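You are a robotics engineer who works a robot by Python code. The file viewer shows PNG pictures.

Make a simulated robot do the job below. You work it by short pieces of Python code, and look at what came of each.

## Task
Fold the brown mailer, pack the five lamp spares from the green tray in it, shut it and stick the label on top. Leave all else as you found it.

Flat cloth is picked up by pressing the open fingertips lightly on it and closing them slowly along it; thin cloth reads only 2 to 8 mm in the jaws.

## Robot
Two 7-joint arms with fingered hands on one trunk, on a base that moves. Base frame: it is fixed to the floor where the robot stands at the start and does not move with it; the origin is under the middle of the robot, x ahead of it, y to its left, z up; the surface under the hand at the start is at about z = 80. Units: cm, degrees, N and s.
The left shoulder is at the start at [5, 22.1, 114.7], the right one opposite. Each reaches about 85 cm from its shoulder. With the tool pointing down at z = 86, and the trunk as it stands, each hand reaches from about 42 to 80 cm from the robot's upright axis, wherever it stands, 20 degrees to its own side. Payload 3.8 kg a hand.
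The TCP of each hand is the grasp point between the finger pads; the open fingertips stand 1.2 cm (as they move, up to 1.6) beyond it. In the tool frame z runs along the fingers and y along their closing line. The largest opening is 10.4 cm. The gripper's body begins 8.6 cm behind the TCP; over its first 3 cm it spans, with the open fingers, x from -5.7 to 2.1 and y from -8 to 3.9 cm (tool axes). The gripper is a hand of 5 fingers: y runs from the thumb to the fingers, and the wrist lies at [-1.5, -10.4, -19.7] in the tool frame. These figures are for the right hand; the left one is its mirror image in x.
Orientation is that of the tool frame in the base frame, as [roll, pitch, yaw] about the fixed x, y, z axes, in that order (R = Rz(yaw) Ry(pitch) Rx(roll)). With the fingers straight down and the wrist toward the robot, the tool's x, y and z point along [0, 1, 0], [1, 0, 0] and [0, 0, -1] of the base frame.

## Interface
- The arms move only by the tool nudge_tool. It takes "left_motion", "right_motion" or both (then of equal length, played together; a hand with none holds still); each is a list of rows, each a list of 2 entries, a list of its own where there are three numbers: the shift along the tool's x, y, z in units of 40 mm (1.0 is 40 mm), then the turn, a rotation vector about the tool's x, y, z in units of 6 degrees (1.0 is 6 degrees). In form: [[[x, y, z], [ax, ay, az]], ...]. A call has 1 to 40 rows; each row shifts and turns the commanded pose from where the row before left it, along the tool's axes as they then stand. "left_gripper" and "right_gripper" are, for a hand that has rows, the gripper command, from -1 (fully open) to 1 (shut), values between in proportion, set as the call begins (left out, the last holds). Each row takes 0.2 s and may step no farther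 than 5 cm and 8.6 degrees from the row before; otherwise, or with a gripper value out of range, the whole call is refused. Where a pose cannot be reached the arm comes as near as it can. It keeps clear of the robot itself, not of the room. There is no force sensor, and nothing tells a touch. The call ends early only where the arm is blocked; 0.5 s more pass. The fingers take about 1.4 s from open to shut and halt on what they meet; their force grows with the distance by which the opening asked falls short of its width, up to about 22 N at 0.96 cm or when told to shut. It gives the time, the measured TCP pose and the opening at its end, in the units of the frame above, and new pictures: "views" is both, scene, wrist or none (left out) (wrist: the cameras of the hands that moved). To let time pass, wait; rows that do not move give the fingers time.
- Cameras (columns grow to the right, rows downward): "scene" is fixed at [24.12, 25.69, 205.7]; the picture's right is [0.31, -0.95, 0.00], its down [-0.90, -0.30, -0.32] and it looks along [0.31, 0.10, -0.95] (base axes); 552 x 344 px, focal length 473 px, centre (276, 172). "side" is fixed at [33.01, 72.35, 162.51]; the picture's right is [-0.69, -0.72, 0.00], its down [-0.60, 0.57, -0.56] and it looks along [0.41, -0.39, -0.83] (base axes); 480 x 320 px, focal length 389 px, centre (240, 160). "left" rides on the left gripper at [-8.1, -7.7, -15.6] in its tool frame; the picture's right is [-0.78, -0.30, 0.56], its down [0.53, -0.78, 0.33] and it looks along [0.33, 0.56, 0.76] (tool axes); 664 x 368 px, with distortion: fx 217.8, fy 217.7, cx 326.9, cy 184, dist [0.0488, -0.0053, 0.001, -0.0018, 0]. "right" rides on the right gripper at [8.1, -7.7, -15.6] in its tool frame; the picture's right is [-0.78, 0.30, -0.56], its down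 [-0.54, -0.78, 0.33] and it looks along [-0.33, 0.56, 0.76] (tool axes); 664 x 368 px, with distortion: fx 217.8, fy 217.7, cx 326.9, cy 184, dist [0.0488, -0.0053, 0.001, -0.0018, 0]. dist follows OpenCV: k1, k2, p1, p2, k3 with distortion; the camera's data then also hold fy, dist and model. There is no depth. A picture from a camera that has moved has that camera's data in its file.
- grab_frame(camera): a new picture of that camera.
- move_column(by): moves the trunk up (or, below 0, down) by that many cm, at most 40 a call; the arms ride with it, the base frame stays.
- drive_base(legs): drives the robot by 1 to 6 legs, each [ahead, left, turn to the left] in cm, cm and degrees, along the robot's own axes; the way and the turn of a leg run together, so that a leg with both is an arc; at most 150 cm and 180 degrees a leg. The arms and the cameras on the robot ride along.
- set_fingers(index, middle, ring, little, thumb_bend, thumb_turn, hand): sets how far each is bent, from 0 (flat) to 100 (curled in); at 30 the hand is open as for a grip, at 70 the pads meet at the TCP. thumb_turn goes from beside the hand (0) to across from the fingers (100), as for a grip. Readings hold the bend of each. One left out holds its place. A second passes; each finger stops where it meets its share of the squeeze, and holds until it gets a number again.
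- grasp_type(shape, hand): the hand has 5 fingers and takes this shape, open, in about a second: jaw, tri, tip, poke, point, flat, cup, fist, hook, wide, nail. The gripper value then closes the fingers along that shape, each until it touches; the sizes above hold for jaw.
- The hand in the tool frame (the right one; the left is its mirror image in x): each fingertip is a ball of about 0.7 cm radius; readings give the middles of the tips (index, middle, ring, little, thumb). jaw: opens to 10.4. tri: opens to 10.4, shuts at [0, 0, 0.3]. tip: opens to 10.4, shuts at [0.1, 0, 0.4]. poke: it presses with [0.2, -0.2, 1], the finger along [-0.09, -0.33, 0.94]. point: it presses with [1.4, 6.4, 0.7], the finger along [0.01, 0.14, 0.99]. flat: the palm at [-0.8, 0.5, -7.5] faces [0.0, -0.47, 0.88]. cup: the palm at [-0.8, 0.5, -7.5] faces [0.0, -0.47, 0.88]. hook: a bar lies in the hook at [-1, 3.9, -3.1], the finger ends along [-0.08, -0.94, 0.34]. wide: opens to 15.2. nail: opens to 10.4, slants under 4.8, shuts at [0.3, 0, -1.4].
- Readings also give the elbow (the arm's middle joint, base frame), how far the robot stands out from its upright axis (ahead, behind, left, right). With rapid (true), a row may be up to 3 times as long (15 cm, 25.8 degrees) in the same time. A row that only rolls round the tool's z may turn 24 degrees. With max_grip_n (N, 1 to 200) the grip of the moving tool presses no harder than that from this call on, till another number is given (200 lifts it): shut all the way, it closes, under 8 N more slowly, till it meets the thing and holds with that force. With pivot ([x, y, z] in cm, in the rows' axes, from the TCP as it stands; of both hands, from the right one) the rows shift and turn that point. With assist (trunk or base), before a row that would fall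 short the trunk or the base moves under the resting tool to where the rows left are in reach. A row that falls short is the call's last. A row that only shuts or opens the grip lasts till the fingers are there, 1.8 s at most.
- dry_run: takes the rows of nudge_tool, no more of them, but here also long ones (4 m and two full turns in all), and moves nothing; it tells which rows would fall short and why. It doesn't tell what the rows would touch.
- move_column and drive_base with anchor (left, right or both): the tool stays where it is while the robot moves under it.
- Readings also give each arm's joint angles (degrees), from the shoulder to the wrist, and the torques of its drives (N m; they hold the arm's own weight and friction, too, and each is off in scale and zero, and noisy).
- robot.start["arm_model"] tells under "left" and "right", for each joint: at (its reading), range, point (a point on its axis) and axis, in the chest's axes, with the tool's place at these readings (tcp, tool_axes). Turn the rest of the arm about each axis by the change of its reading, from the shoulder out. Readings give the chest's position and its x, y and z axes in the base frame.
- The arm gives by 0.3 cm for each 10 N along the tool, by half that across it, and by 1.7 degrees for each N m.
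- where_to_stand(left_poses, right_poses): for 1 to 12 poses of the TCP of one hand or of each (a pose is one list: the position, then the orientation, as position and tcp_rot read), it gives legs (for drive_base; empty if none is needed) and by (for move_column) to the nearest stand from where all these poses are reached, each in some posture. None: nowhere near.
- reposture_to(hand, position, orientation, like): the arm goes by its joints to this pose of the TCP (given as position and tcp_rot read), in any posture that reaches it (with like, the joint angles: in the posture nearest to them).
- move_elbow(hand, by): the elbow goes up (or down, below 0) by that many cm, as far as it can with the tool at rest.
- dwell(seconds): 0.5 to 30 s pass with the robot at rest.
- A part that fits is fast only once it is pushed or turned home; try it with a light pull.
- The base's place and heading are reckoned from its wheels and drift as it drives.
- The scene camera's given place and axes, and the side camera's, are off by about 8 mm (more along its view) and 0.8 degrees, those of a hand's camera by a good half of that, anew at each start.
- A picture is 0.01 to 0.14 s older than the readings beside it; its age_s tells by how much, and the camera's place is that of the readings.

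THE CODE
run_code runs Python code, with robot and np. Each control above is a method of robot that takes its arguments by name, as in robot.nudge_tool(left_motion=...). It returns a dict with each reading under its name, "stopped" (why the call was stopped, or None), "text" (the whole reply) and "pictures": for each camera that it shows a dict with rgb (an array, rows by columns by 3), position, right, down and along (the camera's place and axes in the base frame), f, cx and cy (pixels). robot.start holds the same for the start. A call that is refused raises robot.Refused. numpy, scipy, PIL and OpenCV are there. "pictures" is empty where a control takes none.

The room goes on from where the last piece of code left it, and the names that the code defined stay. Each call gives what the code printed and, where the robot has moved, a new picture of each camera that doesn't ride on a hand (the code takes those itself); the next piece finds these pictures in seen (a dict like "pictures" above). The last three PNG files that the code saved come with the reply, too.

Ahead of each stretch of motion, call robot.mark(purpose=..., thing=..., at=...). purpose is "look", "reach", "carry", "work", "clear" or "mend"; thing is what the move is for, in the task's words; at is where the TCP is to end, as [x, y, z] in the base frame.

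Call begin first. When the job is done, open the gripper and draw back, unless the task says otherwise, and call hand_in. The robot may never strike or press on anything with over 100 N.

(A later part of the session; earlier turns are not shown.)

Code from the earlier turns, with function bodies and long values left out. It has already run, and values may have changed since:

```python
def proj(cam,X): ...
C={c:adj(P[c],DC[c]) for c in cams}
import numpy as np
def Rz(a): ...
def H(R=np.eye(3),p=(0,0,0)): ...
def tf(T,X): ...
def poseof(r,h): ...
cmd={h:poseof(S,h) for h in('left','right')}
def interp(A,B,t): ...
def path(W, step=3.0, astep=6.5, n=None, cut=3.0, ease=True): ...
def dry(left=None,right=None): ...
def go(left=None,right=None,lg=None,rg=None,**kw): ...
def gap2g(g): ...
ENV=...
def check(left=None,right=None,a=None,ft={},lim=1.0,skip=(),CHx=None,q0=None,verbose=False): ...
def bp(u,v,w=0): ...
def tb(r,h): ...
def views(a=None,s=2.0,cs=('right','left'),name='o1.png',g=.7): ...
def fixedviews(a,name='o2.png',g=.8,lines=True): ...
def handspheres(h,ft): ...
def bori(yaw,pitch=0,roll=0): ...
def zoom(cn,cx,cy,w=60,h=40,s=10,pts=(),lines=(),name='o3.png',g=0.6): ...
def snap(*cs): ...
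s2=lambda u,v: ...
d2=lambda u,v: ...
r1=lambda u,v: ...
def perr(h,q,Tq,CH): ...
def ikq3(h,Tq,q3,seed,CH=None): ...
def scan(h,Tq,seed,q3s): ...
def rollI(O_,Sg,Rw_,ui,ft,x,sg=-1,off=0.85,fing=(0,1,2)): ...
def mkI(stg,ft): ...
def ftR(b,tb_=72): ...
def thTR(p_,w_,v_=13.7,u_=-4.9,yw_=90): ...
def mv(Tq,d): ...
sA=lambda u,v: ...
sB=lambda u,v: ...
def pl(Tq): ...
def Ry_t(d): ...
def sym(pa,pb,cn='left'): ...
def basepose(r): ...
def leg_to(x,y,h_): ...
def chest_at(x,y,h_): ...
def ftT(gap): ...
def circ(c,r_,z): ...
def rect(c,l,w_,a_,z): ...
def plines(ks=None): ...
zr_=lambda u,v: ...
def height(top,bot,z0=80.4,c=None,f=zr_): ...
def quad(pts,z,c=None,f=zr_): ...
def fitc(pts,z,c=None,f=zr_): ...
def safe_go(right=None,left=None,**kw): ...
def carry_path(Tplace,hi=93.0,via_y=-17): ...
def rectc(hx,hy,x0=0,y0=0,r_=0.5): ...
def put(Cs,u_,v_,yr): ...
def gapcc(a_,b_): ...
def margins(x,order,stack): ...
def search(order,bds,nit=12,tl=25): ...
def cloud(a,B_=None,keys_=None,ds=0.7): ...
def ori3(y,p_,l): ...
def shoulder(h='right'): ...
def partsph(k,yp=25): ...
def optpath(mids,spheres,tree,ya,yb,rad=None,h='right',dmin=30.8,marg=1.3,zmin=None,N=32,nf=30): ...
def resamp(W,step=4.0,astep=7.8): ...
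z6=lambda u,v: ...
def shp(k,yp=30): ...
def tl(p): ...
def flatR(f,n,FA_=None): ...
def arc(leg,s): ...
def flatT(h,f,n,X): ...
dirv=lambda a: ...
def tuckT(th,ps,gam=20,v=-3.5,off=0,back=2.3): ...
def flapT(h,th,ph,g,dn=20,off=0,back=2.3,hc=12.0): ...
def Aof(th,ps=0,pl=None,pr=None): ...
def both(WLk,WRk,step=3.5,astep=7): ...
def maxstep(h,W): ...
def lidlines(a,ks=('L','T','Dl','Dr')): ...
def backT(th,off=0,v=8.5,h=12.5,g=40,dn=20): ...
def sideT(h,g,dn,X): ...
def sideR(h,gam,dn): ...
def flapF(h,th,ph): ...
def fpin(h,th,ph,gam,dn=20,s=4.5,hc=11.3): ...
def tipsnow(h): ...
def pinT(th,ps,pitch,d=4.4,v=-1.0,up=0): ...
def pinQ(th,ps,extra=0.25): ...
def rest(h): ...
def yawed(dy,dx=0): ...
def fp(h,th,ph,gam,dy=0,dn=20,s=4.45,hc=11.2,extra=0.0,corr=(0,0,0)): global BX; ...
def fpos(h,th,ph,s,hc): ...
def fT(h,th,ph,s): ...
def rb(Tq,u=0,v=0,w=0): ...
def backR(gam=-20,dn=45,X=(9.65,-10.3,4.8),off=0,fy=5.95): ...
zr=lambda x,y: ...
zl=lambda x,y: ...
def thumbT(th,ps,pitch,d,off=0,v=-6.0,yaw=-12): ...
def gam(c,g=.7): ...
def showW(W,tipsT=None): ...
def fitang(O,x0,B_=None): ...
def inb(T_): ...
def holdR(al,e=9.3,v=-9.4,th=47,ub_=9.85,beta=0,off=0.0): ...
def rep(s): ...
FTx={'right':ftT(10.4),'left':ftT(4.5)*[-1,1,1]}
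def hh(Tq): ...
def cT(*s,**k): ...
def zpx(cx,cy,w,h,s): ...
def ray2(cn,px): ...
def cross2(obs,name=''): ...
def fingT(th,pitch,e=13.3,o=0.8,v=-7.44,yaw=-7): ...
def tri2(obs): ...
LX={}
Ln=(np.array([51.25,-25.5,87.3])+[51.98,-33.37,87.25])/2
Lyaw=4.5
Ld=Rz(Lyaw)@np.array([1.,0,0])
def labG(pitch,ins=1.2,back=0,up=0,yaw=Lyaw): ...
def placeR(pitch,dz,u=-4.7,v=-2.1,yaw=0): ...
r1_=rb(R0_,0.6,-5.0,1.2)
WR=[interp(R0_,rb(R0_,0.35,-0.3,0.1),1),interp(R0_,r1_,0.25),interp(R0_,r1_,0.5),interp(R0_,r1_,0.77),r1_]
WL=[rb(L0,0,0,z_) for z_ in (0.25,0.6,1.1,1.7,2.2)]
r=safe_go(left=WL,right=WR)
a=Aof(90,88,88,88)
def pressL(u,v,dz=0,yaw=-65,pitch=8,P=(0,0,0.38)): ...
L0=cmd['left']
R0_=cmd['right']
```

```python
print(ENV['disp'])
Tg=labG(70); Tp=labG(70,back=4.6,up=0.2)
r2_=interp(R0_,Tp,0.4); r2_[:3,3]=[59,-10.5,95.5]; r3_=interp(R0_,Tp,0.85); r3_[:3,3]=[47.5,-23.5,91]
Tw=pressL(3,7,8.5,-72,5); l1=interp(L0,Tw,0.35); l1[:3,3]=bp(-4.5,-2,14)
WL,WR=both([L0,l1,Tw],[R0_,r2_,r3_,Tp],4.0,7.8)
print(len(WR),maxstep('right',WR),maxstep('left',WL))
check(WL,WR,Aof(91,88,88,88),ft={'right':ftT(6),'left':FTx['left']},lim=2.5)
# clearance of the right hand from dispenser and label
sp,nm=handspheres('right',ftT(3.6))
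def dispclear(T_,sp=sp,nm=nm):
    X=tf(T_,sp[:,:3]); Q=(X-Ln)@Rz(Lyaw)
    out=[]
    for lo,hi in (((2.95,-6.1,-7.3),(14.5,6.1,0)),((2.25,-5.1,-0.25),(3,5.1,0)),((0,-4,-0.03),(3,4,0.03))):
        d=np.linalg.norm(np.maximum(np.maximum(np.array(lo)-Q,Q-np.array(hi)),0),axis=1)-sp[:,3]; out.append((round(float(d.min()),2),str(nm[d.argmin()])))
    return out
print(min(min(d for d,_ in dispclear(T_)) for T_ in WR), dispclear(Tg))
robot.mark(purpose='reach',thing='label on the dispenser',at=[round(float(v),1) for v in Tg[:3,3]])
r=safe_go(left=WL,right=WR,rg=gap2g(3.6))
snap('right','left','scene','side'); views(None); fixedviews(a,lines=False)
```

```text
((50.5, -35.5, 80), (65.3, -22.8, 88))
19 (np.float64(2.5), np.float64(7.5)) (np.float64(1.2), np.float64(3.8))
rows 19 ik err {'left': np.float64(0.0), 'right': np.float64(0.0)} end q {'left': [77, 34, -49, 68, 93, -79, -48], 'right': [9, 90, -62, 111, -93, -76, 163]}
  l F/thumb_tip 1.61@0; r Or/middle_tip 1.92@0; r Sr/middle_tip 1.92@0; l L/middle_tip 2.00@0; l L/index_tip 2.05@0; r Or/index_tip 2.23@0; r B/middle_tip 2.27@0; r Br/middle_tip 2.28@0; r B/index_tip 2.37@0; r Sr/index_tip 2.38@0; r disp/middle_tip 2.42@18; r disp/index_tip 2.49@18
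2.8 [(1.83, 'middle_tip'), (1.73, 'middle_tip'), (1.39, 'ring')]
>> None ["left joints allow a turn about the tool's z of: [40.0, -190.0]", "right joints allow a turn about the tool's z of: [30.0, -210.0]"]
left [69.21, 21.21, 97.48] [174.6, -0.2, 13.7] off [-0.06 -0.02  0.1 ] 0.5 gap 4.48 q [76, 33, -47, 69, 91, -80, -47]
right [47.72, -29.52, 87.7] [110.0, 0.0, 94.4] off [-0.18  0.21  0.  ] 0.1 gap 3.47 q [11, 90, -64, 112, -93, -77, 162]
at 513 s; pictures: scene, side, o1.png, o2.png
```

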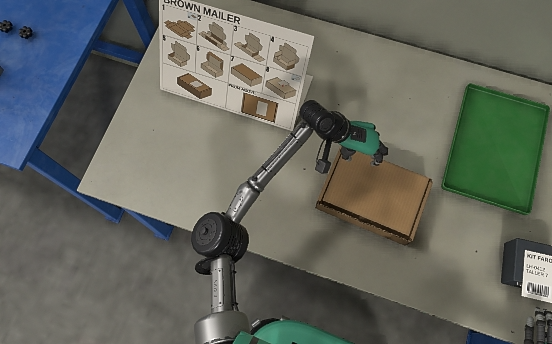

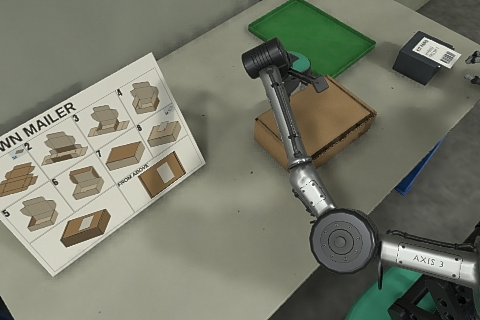

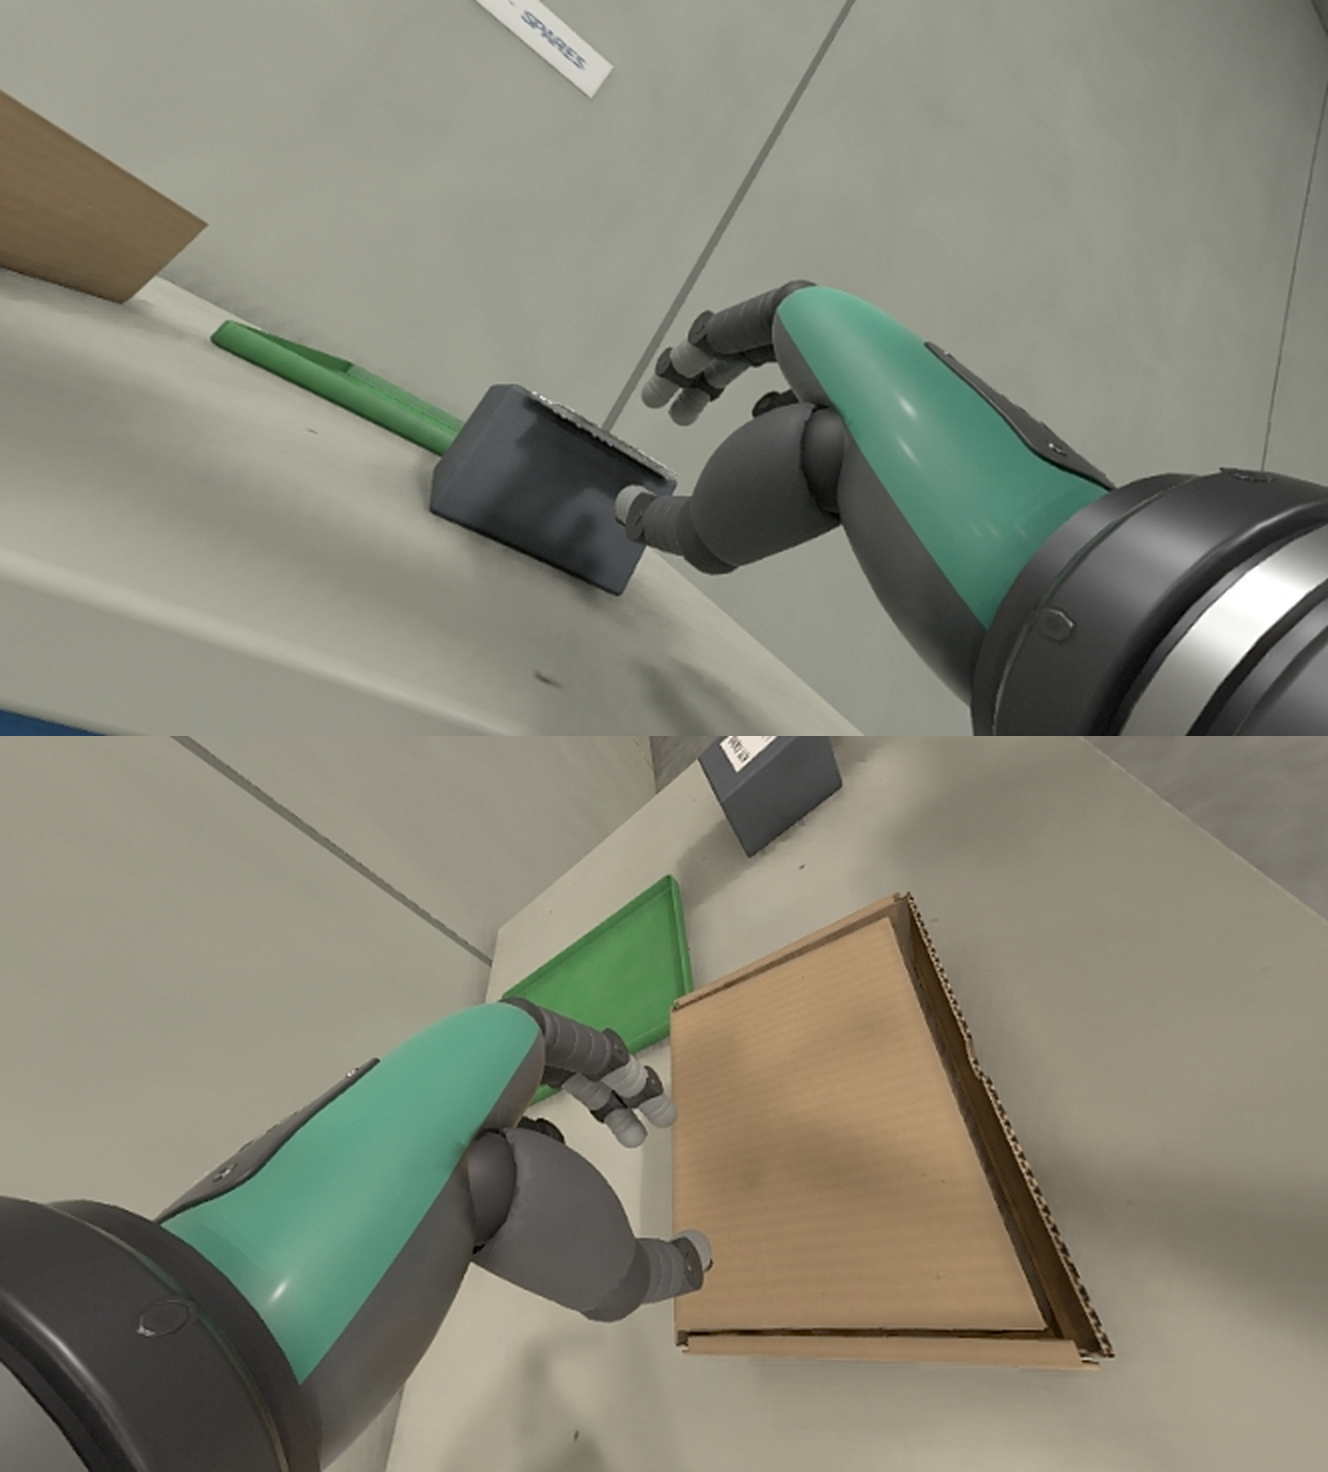

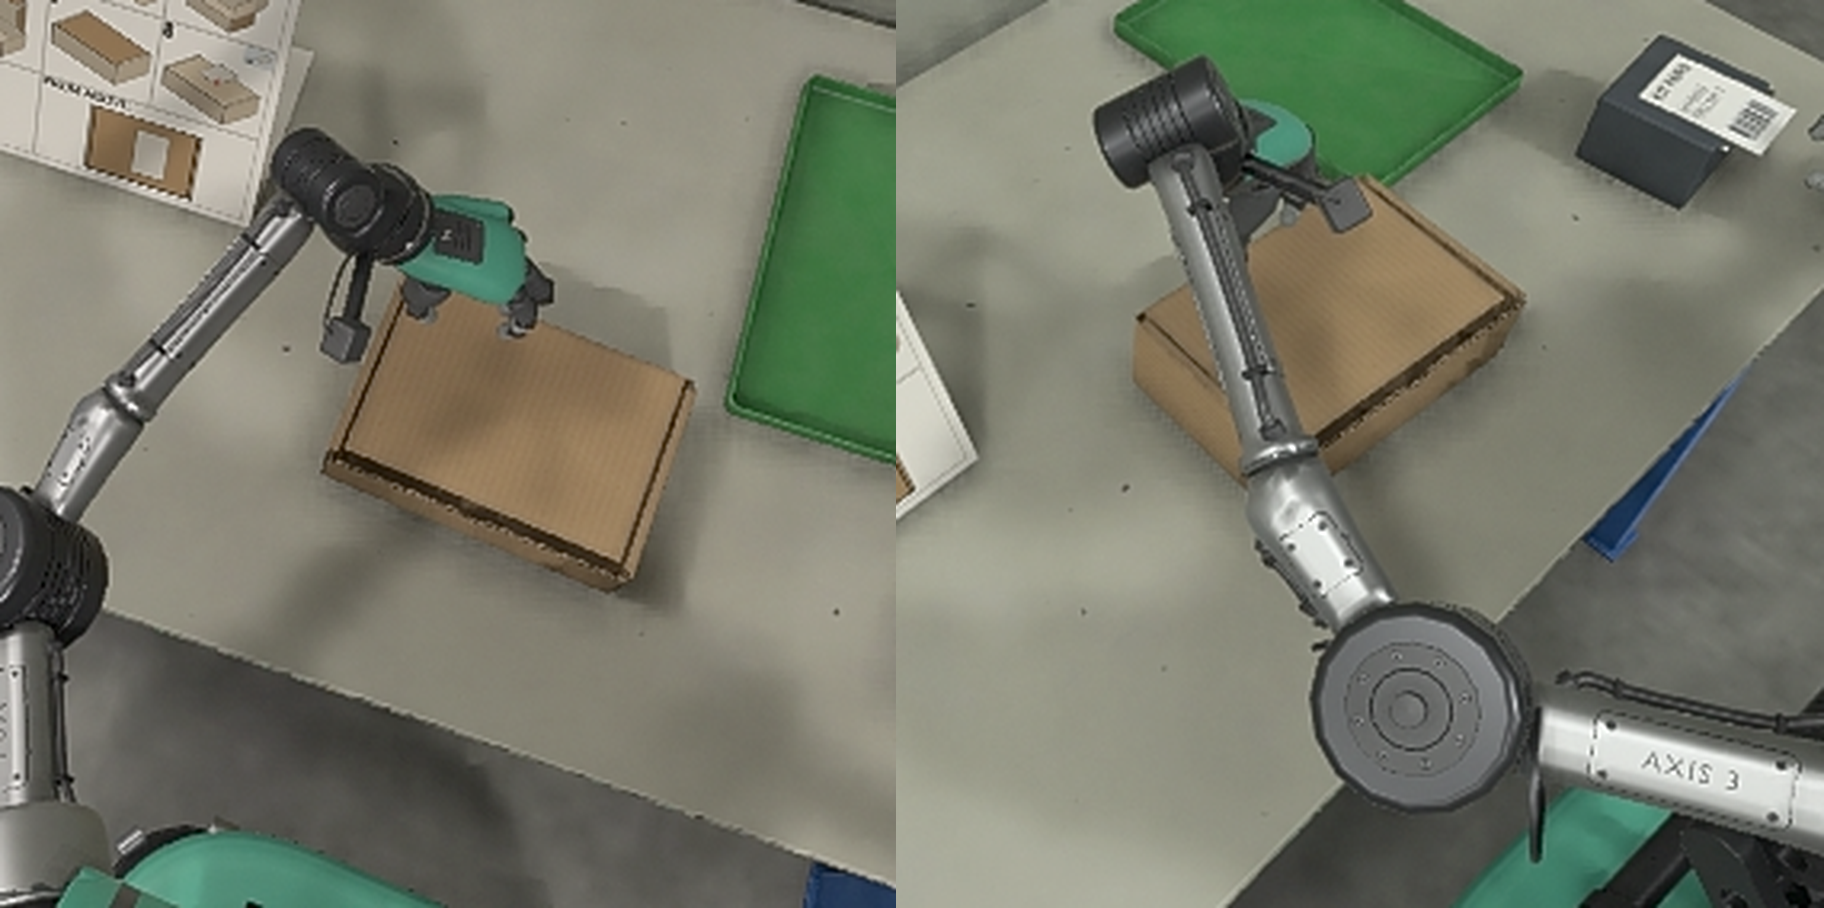

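```python
Lw=Rz(Lyaw)@np.array([0,1.,0])
Lpoly=[Ln+3.9*Lw,Ln-3.9*Lw,Ln-3.9*Lw+11.5*Ld,Ln+3.9*Lw+11.5*Ld,Ln+3.9*Lw]
tp=tipsnow('right'); print(np.round(tp,2)); print(np.round(np.array(r['right_fingertips']),2), C['right']['position'])
I1=zoom('right',290,230,w=80,h=70,s=10,name='o1.png',g=.55)
I2=zoom('right',290,230,w=80,h=70,s=10,name='o2.png',g=.55,lines=[Lpoly,[LX['plate-left']*[1,1,0]+[0,-0.36,87.2],LX['plate-right']]],pts=tf(poseof(r,'right'),np.array(r['right_fingertips'])[[0,1,4]]) if np.abs(np.array(r['right_fingertips'])).max()<15 else np.array(r['right_fingertips'])[[0,1,4]])
I3=zoom('side',450,60,w=30,h=35,s=16,name='o3.png',g=.7,lines=[Lpoly])
```

```text
[[ 48.9 -28.6  90. ]
 [ 49.  -30.4  90. ]
 [ 42.5 -32.5  89. ]
 [ 41.9 -33.7  89.1]
 [ 47.1 -29.7  85.2]]
[[ 0.89  2.49  0.41]
 [-0.94  2.55  0.42]
 [-2.4  -0.69 -5.48]
 [-3.58 -0.83 -6.15]
 [-0.08 -2.6   0.33]] [ 29.92 -22.84  85.65]
at 513 s; pictures: scene, side, o1.png, o2.png, o3.png
```

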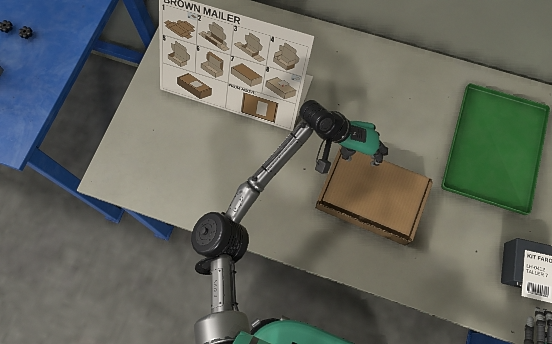

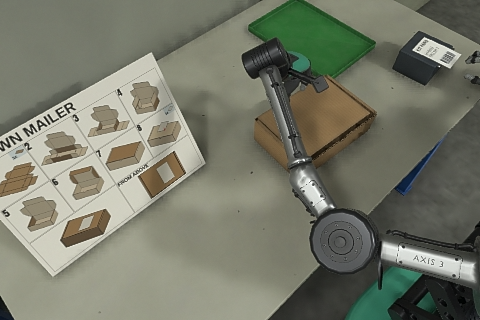

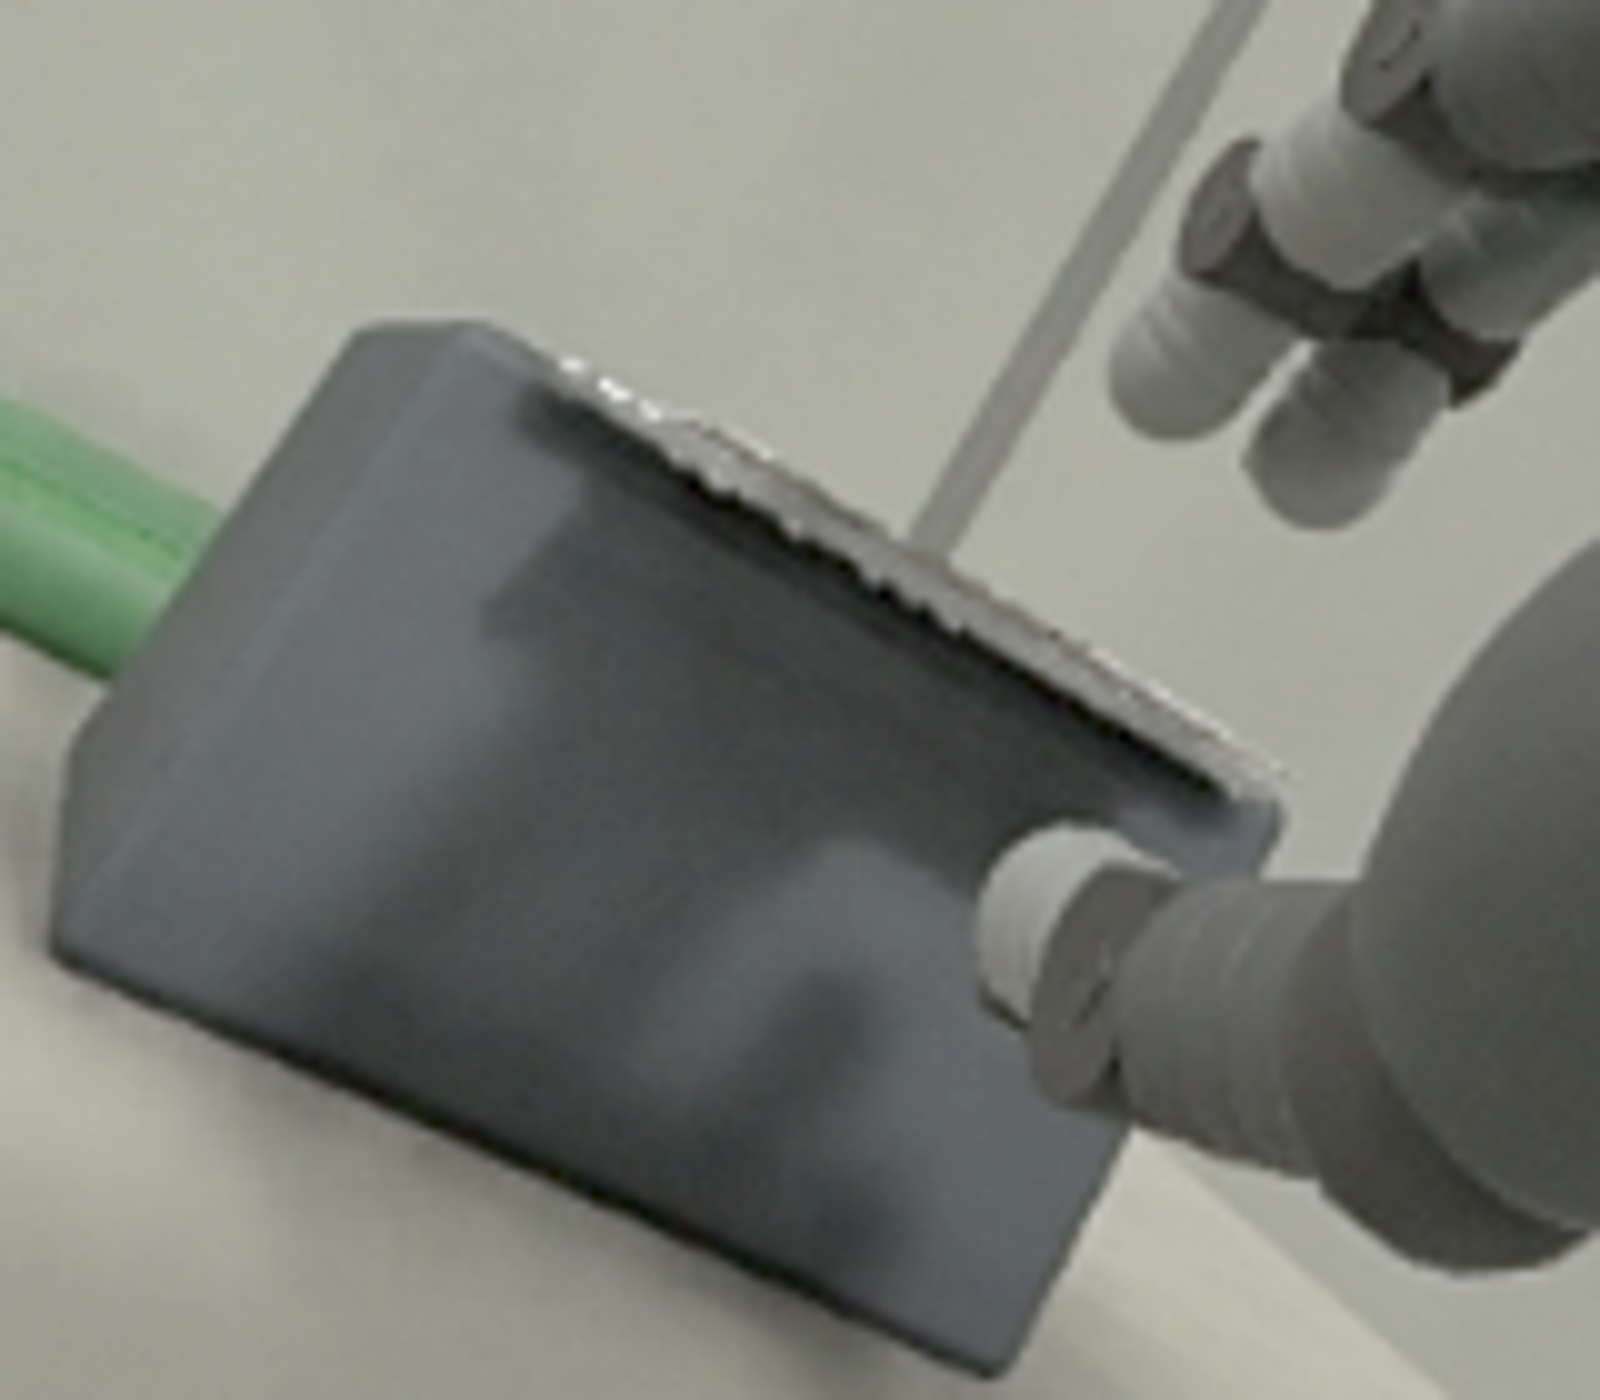

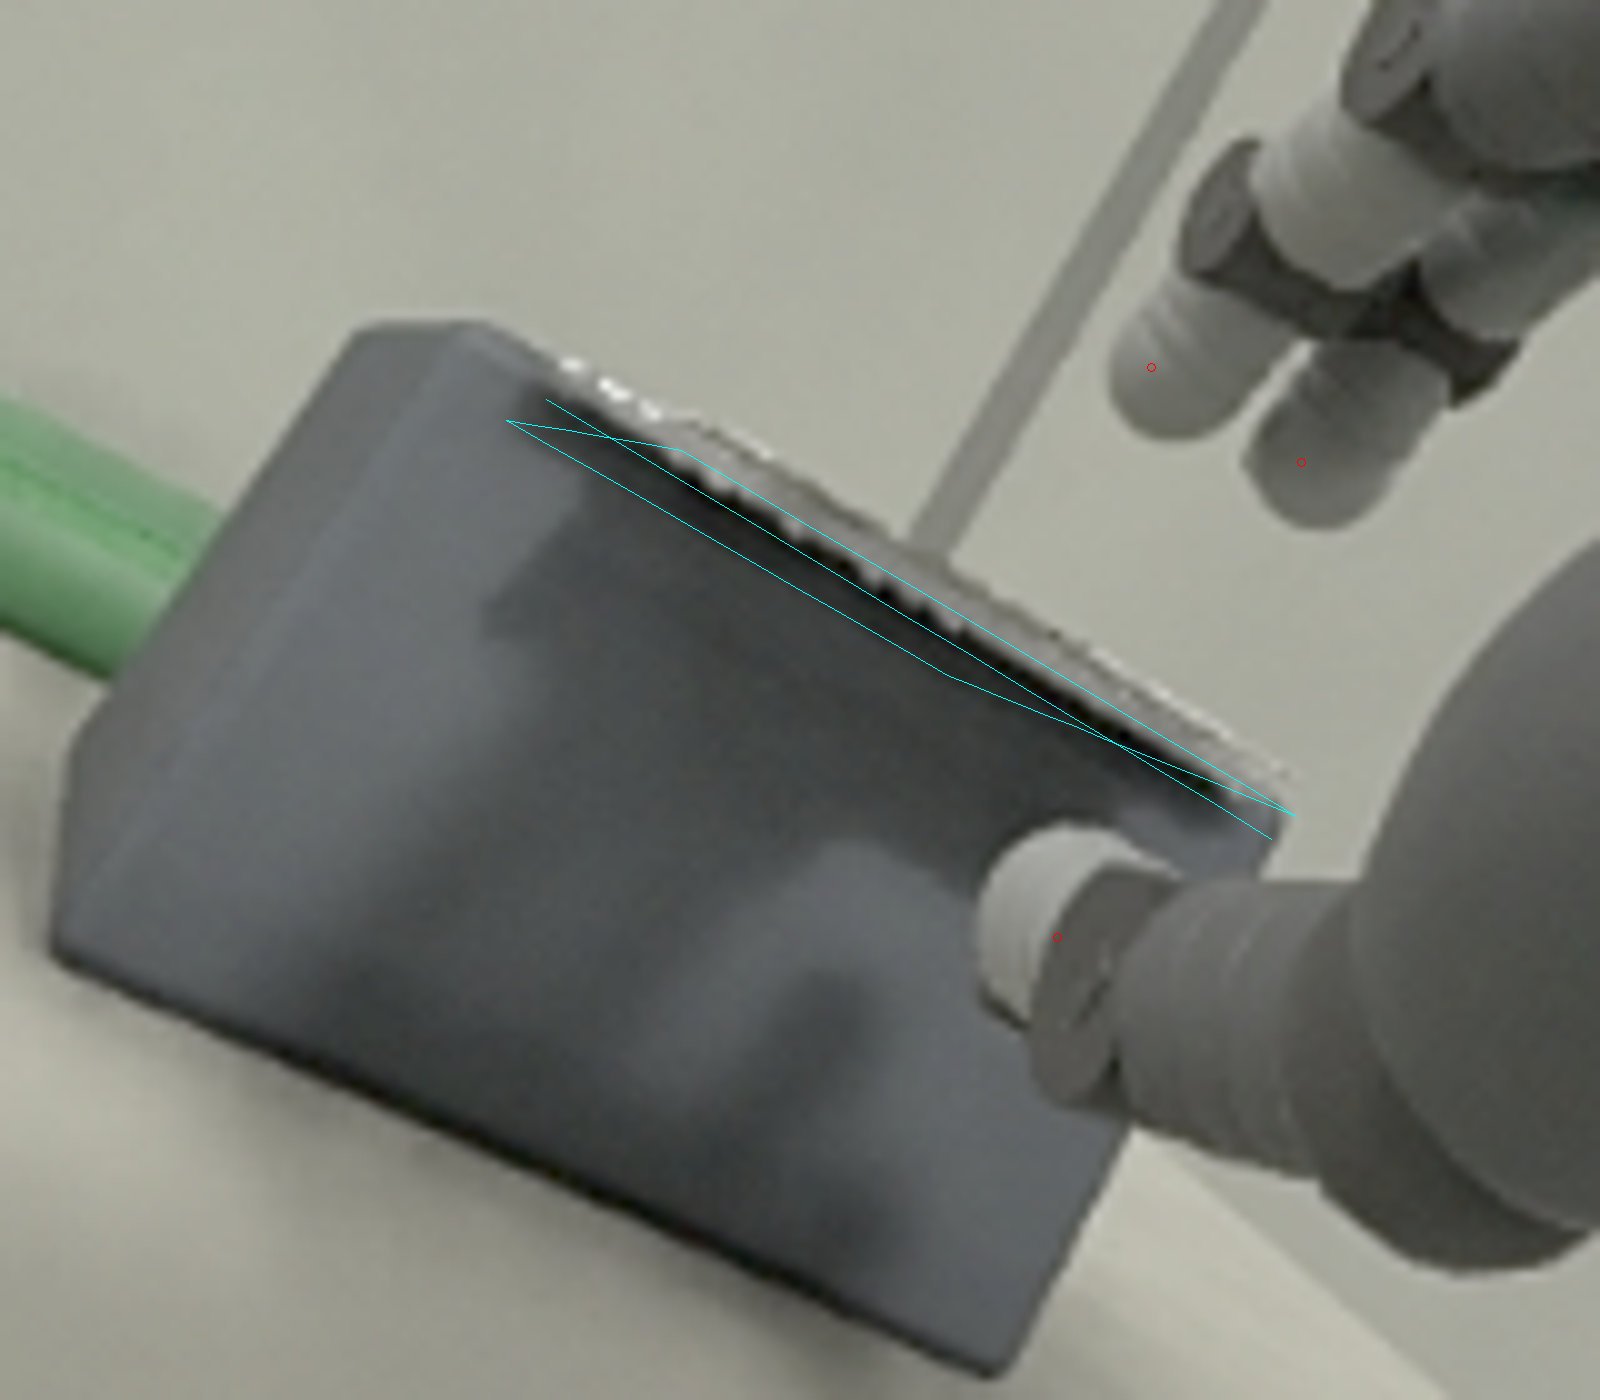

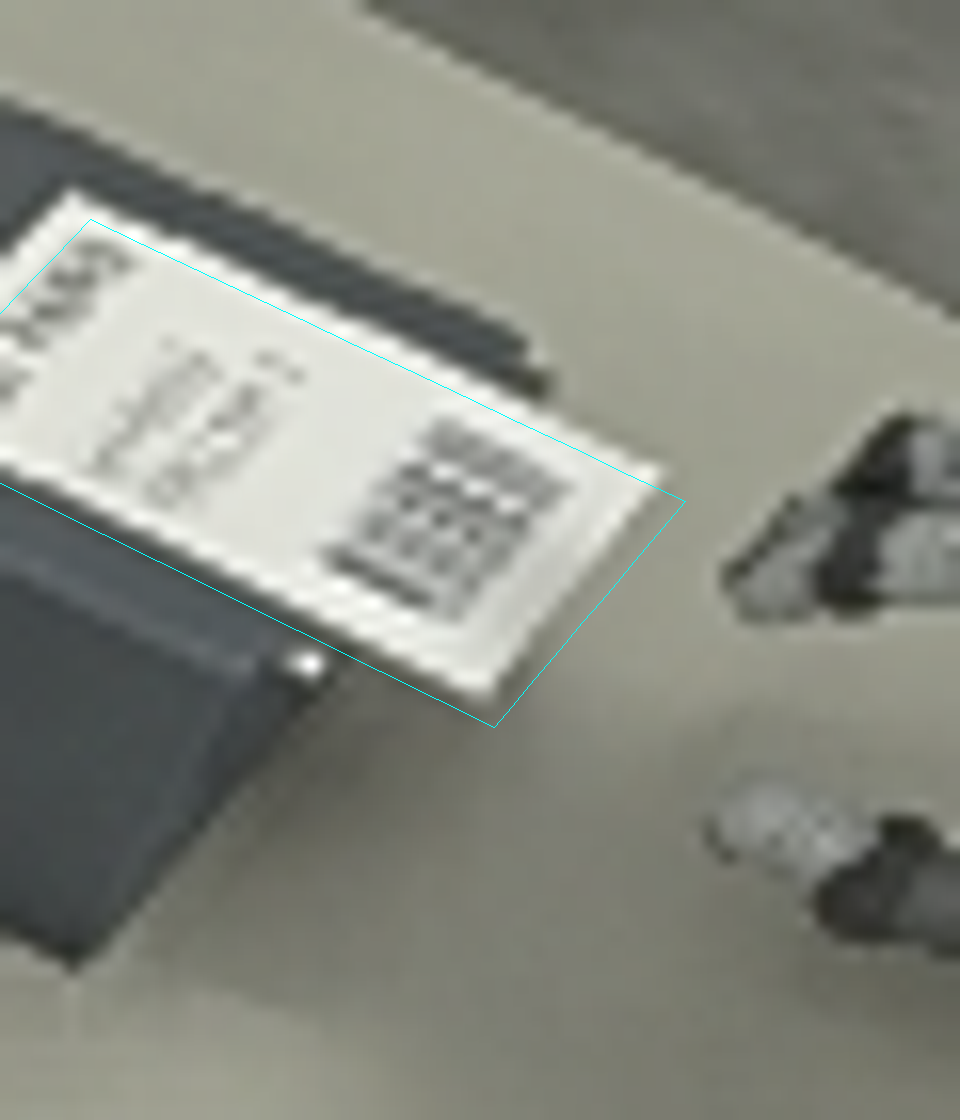

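```python
for X in tf(poseof(r,'right'),np.array(r['right_fingertips']))[[0,4]]: print(np.round((np.array(proj(C['side'],X)).reshape(-1)[:2]+0.5-[420,25])*16))
Ln=np.array([51.65,-29.25,87.5])
eR=np.array([0.15,-0.18,0.0])
Tg=mv(labG(76,ins=1.3),eR)
W=[interp(cmd['right'],Tg,s) for s in (0.15,0.42,0.7,0.9,1.0)]
sp2,nm2=handspheres('right',ftT(1.8)); print(dispclear(Tg,sp2,nm2))
r=safe_go(right=W,rg=gap2g(1.8))
snap('right','side')
I1=zoom('right',310,230,w=80,h=70,s=10,name='o1.png',g=.55)
I3=zoom('side',450,60,w=30,h=35,s=16,name='o3.png',g=.7)
print(np.round(tf(poseof(r,'right'),np.array(r['right_fingertips']))[[0,1,4]],2))
```

```text
[784. 599.]
[774. 827.]
[(1.17, 'thumb_tip'), (0.97, 'middle_tip'), (0.78, 'thumb_tip')]
>> None ["right joints allow a turn about the tool's z of: [30.0, -210.0]"]
left [69.2, 21.22, 97.47] [174.7, -0.2, 13.7] off [-0.07 -0.01  0.09] 0.4 gap 4.48 q [76, 33, -47, 69, 91, -80, -47]
right [52.6, -29.18, 87.66] [103.8, 0.2, 94.7] off [-0.15  0.18 -0.03] 0.3 gap 1.83 q [15, 80, -60, 102, -97, -73, 164]
[[ 53.28 -28.2   89.12]
 [ 53.51 -29.96  89.27]
 [ 52.42 -29.25  85.88]]
at 515 s; pictures: scene, side, o1.png, o3.png
```

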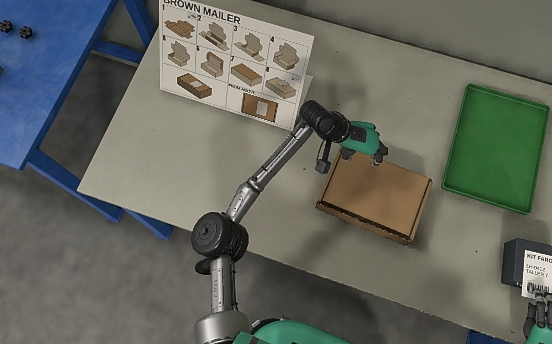

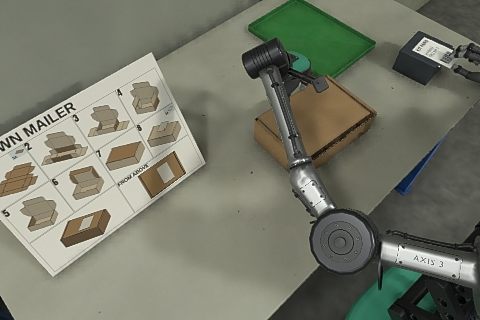

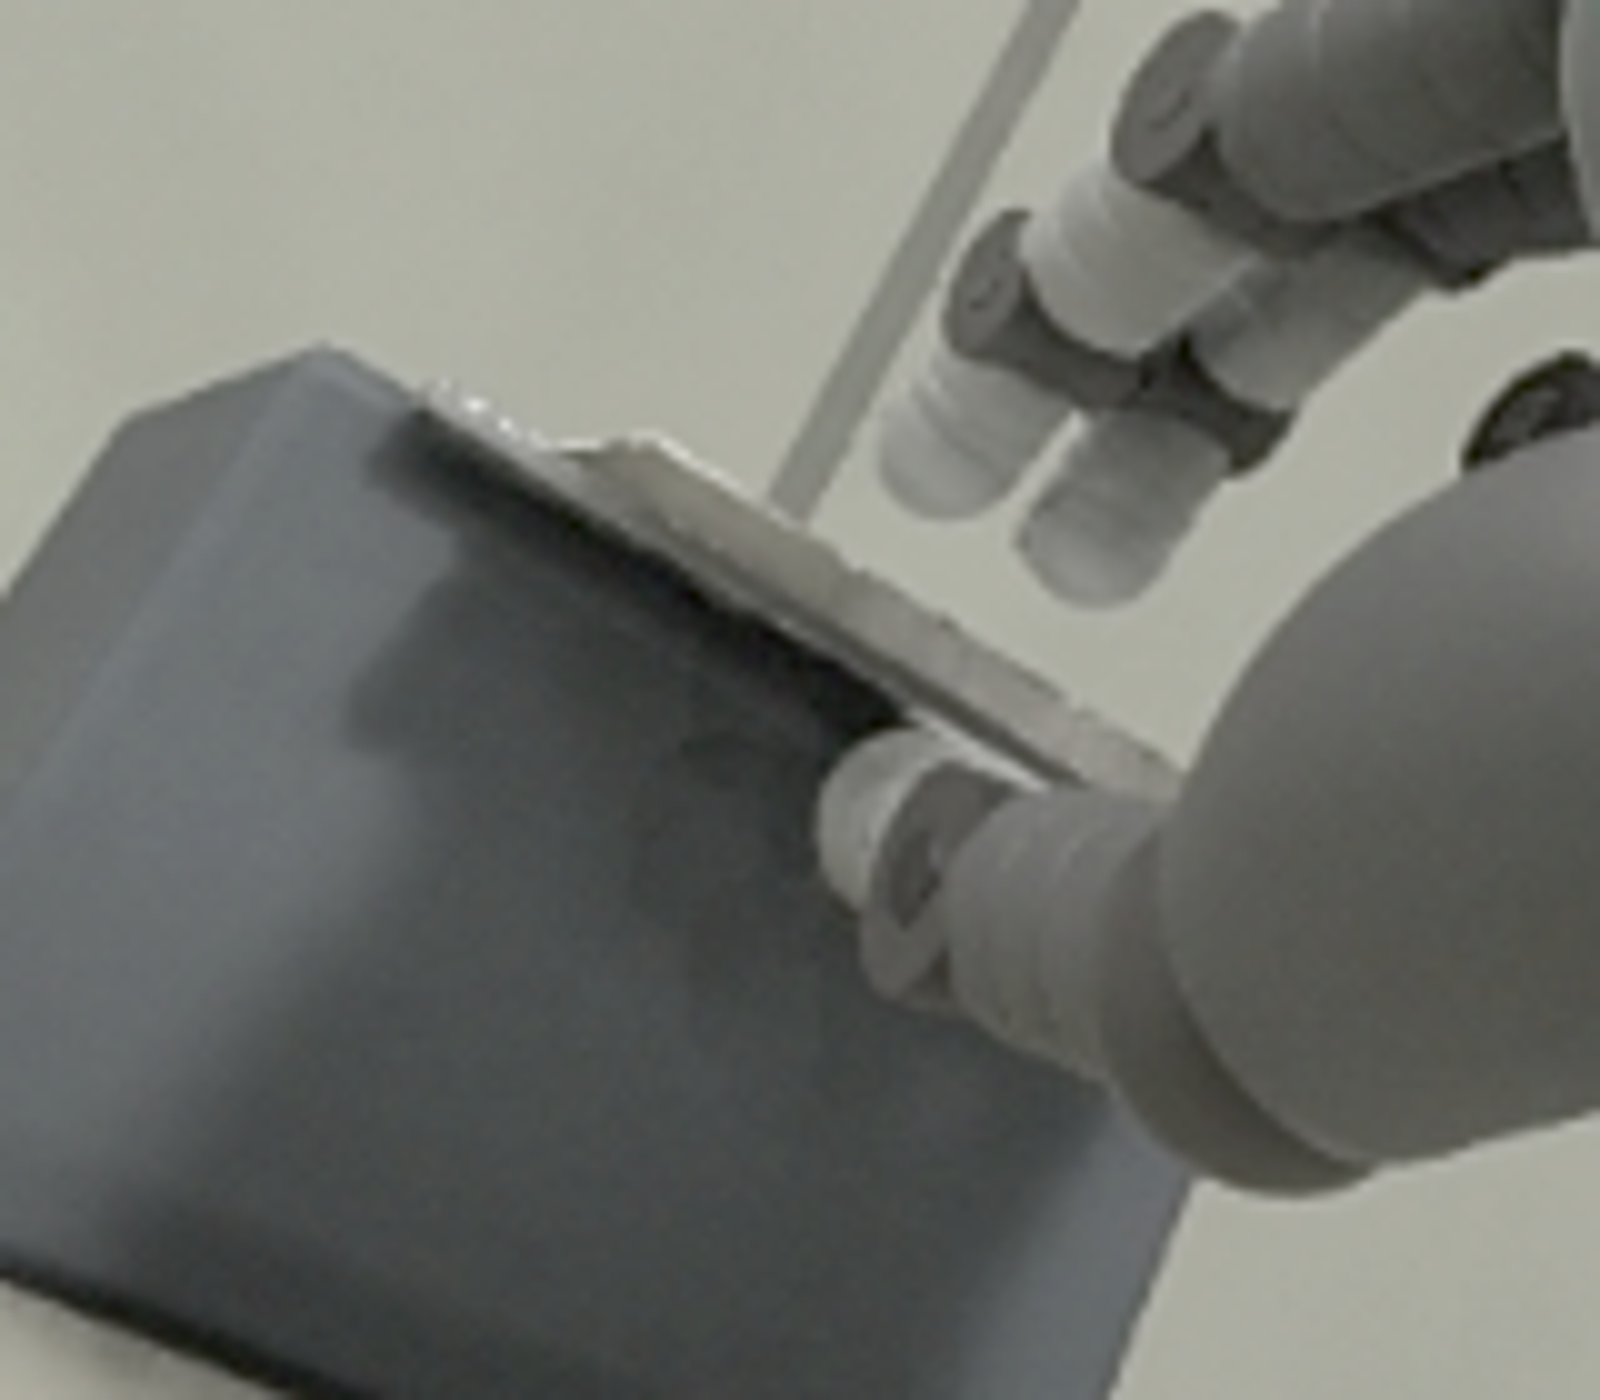

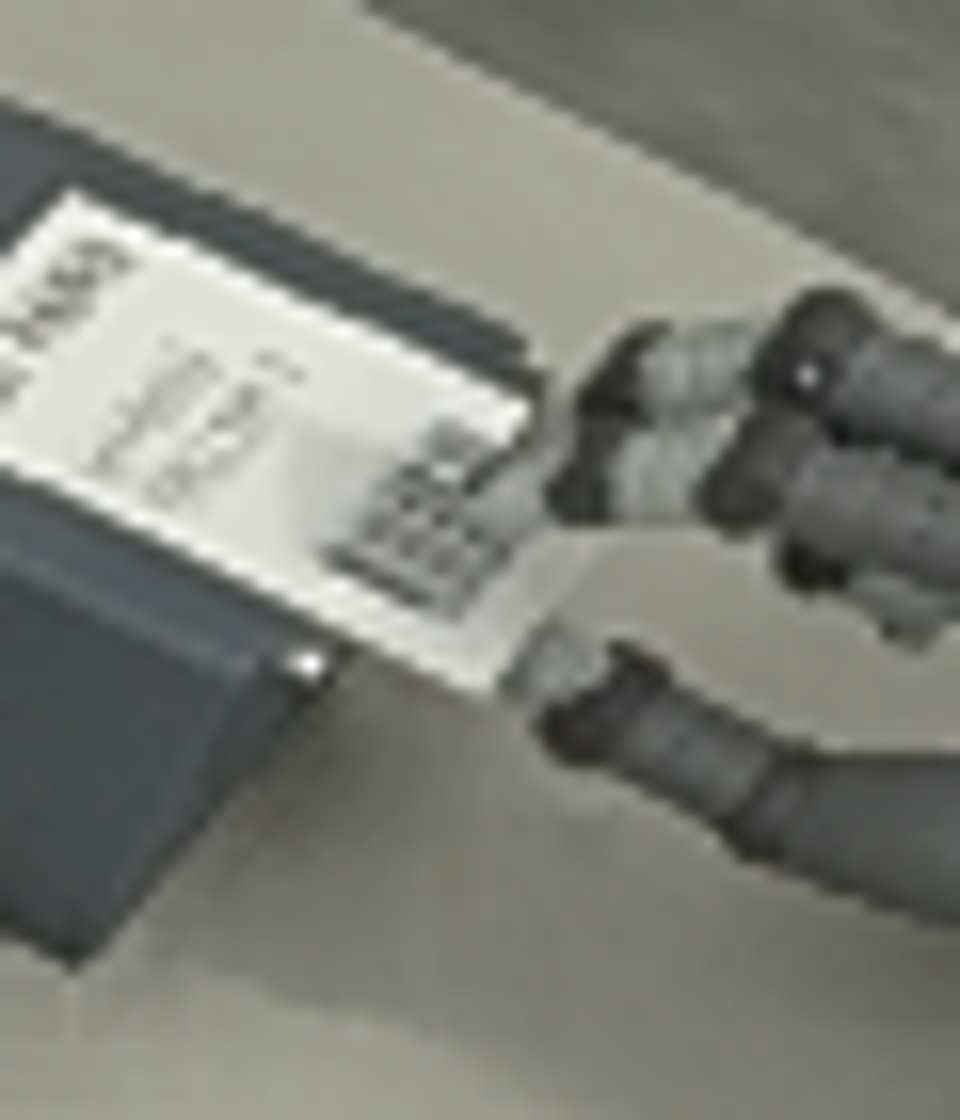

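```python
r=go(right=[Tg]*3,rg=1,max_grip_n=12)
snap('right','side')
I1=zoom('right',310,230,w=80,h=70,s=10,name='o1.png',g=.55)
I3=zoom('side',445,55,w=35,h=35,s=16,name='o3.png',g=.7)
print(np.round(tf(poseof(r,'right'),np.array(r['right_fingertips']))[[0,1,4]],2), r['right_fingertips'])
```

```text
>> None ["right joints allow a turn about the tool's z of: [30.0, -210.0]"]
left [69.22, 21.23, 97.45] [174.7, -0.2, 13.7] off [-0.05 -0.    0.07] 0.4 gap 4.48 q [76, 33, -47, 69, 91, -80, -47]
right [52.65, -29.2, 87.68] [103.8, 0.2, 94.6] off [-0.1   0.16 -0.01] 0.3 gap 0.04 q [15, 80, -60, 102, -97, -73, 164]
[[ 52.91 -28.26  88.17]
 [ 53.16 -30.13  88.14]
 [ 52.7  -29.1   87.1 ]] [[0.91, 0.56, 0.21], [-0.97, 0.55, 0.31], [-2.52, -0.65, -6.3], [-3.59, -0.7, -6.79], [0.1, -0.55, 0.19]]
at 517 s; pictures: scene, side, o1.png, o3.png
```

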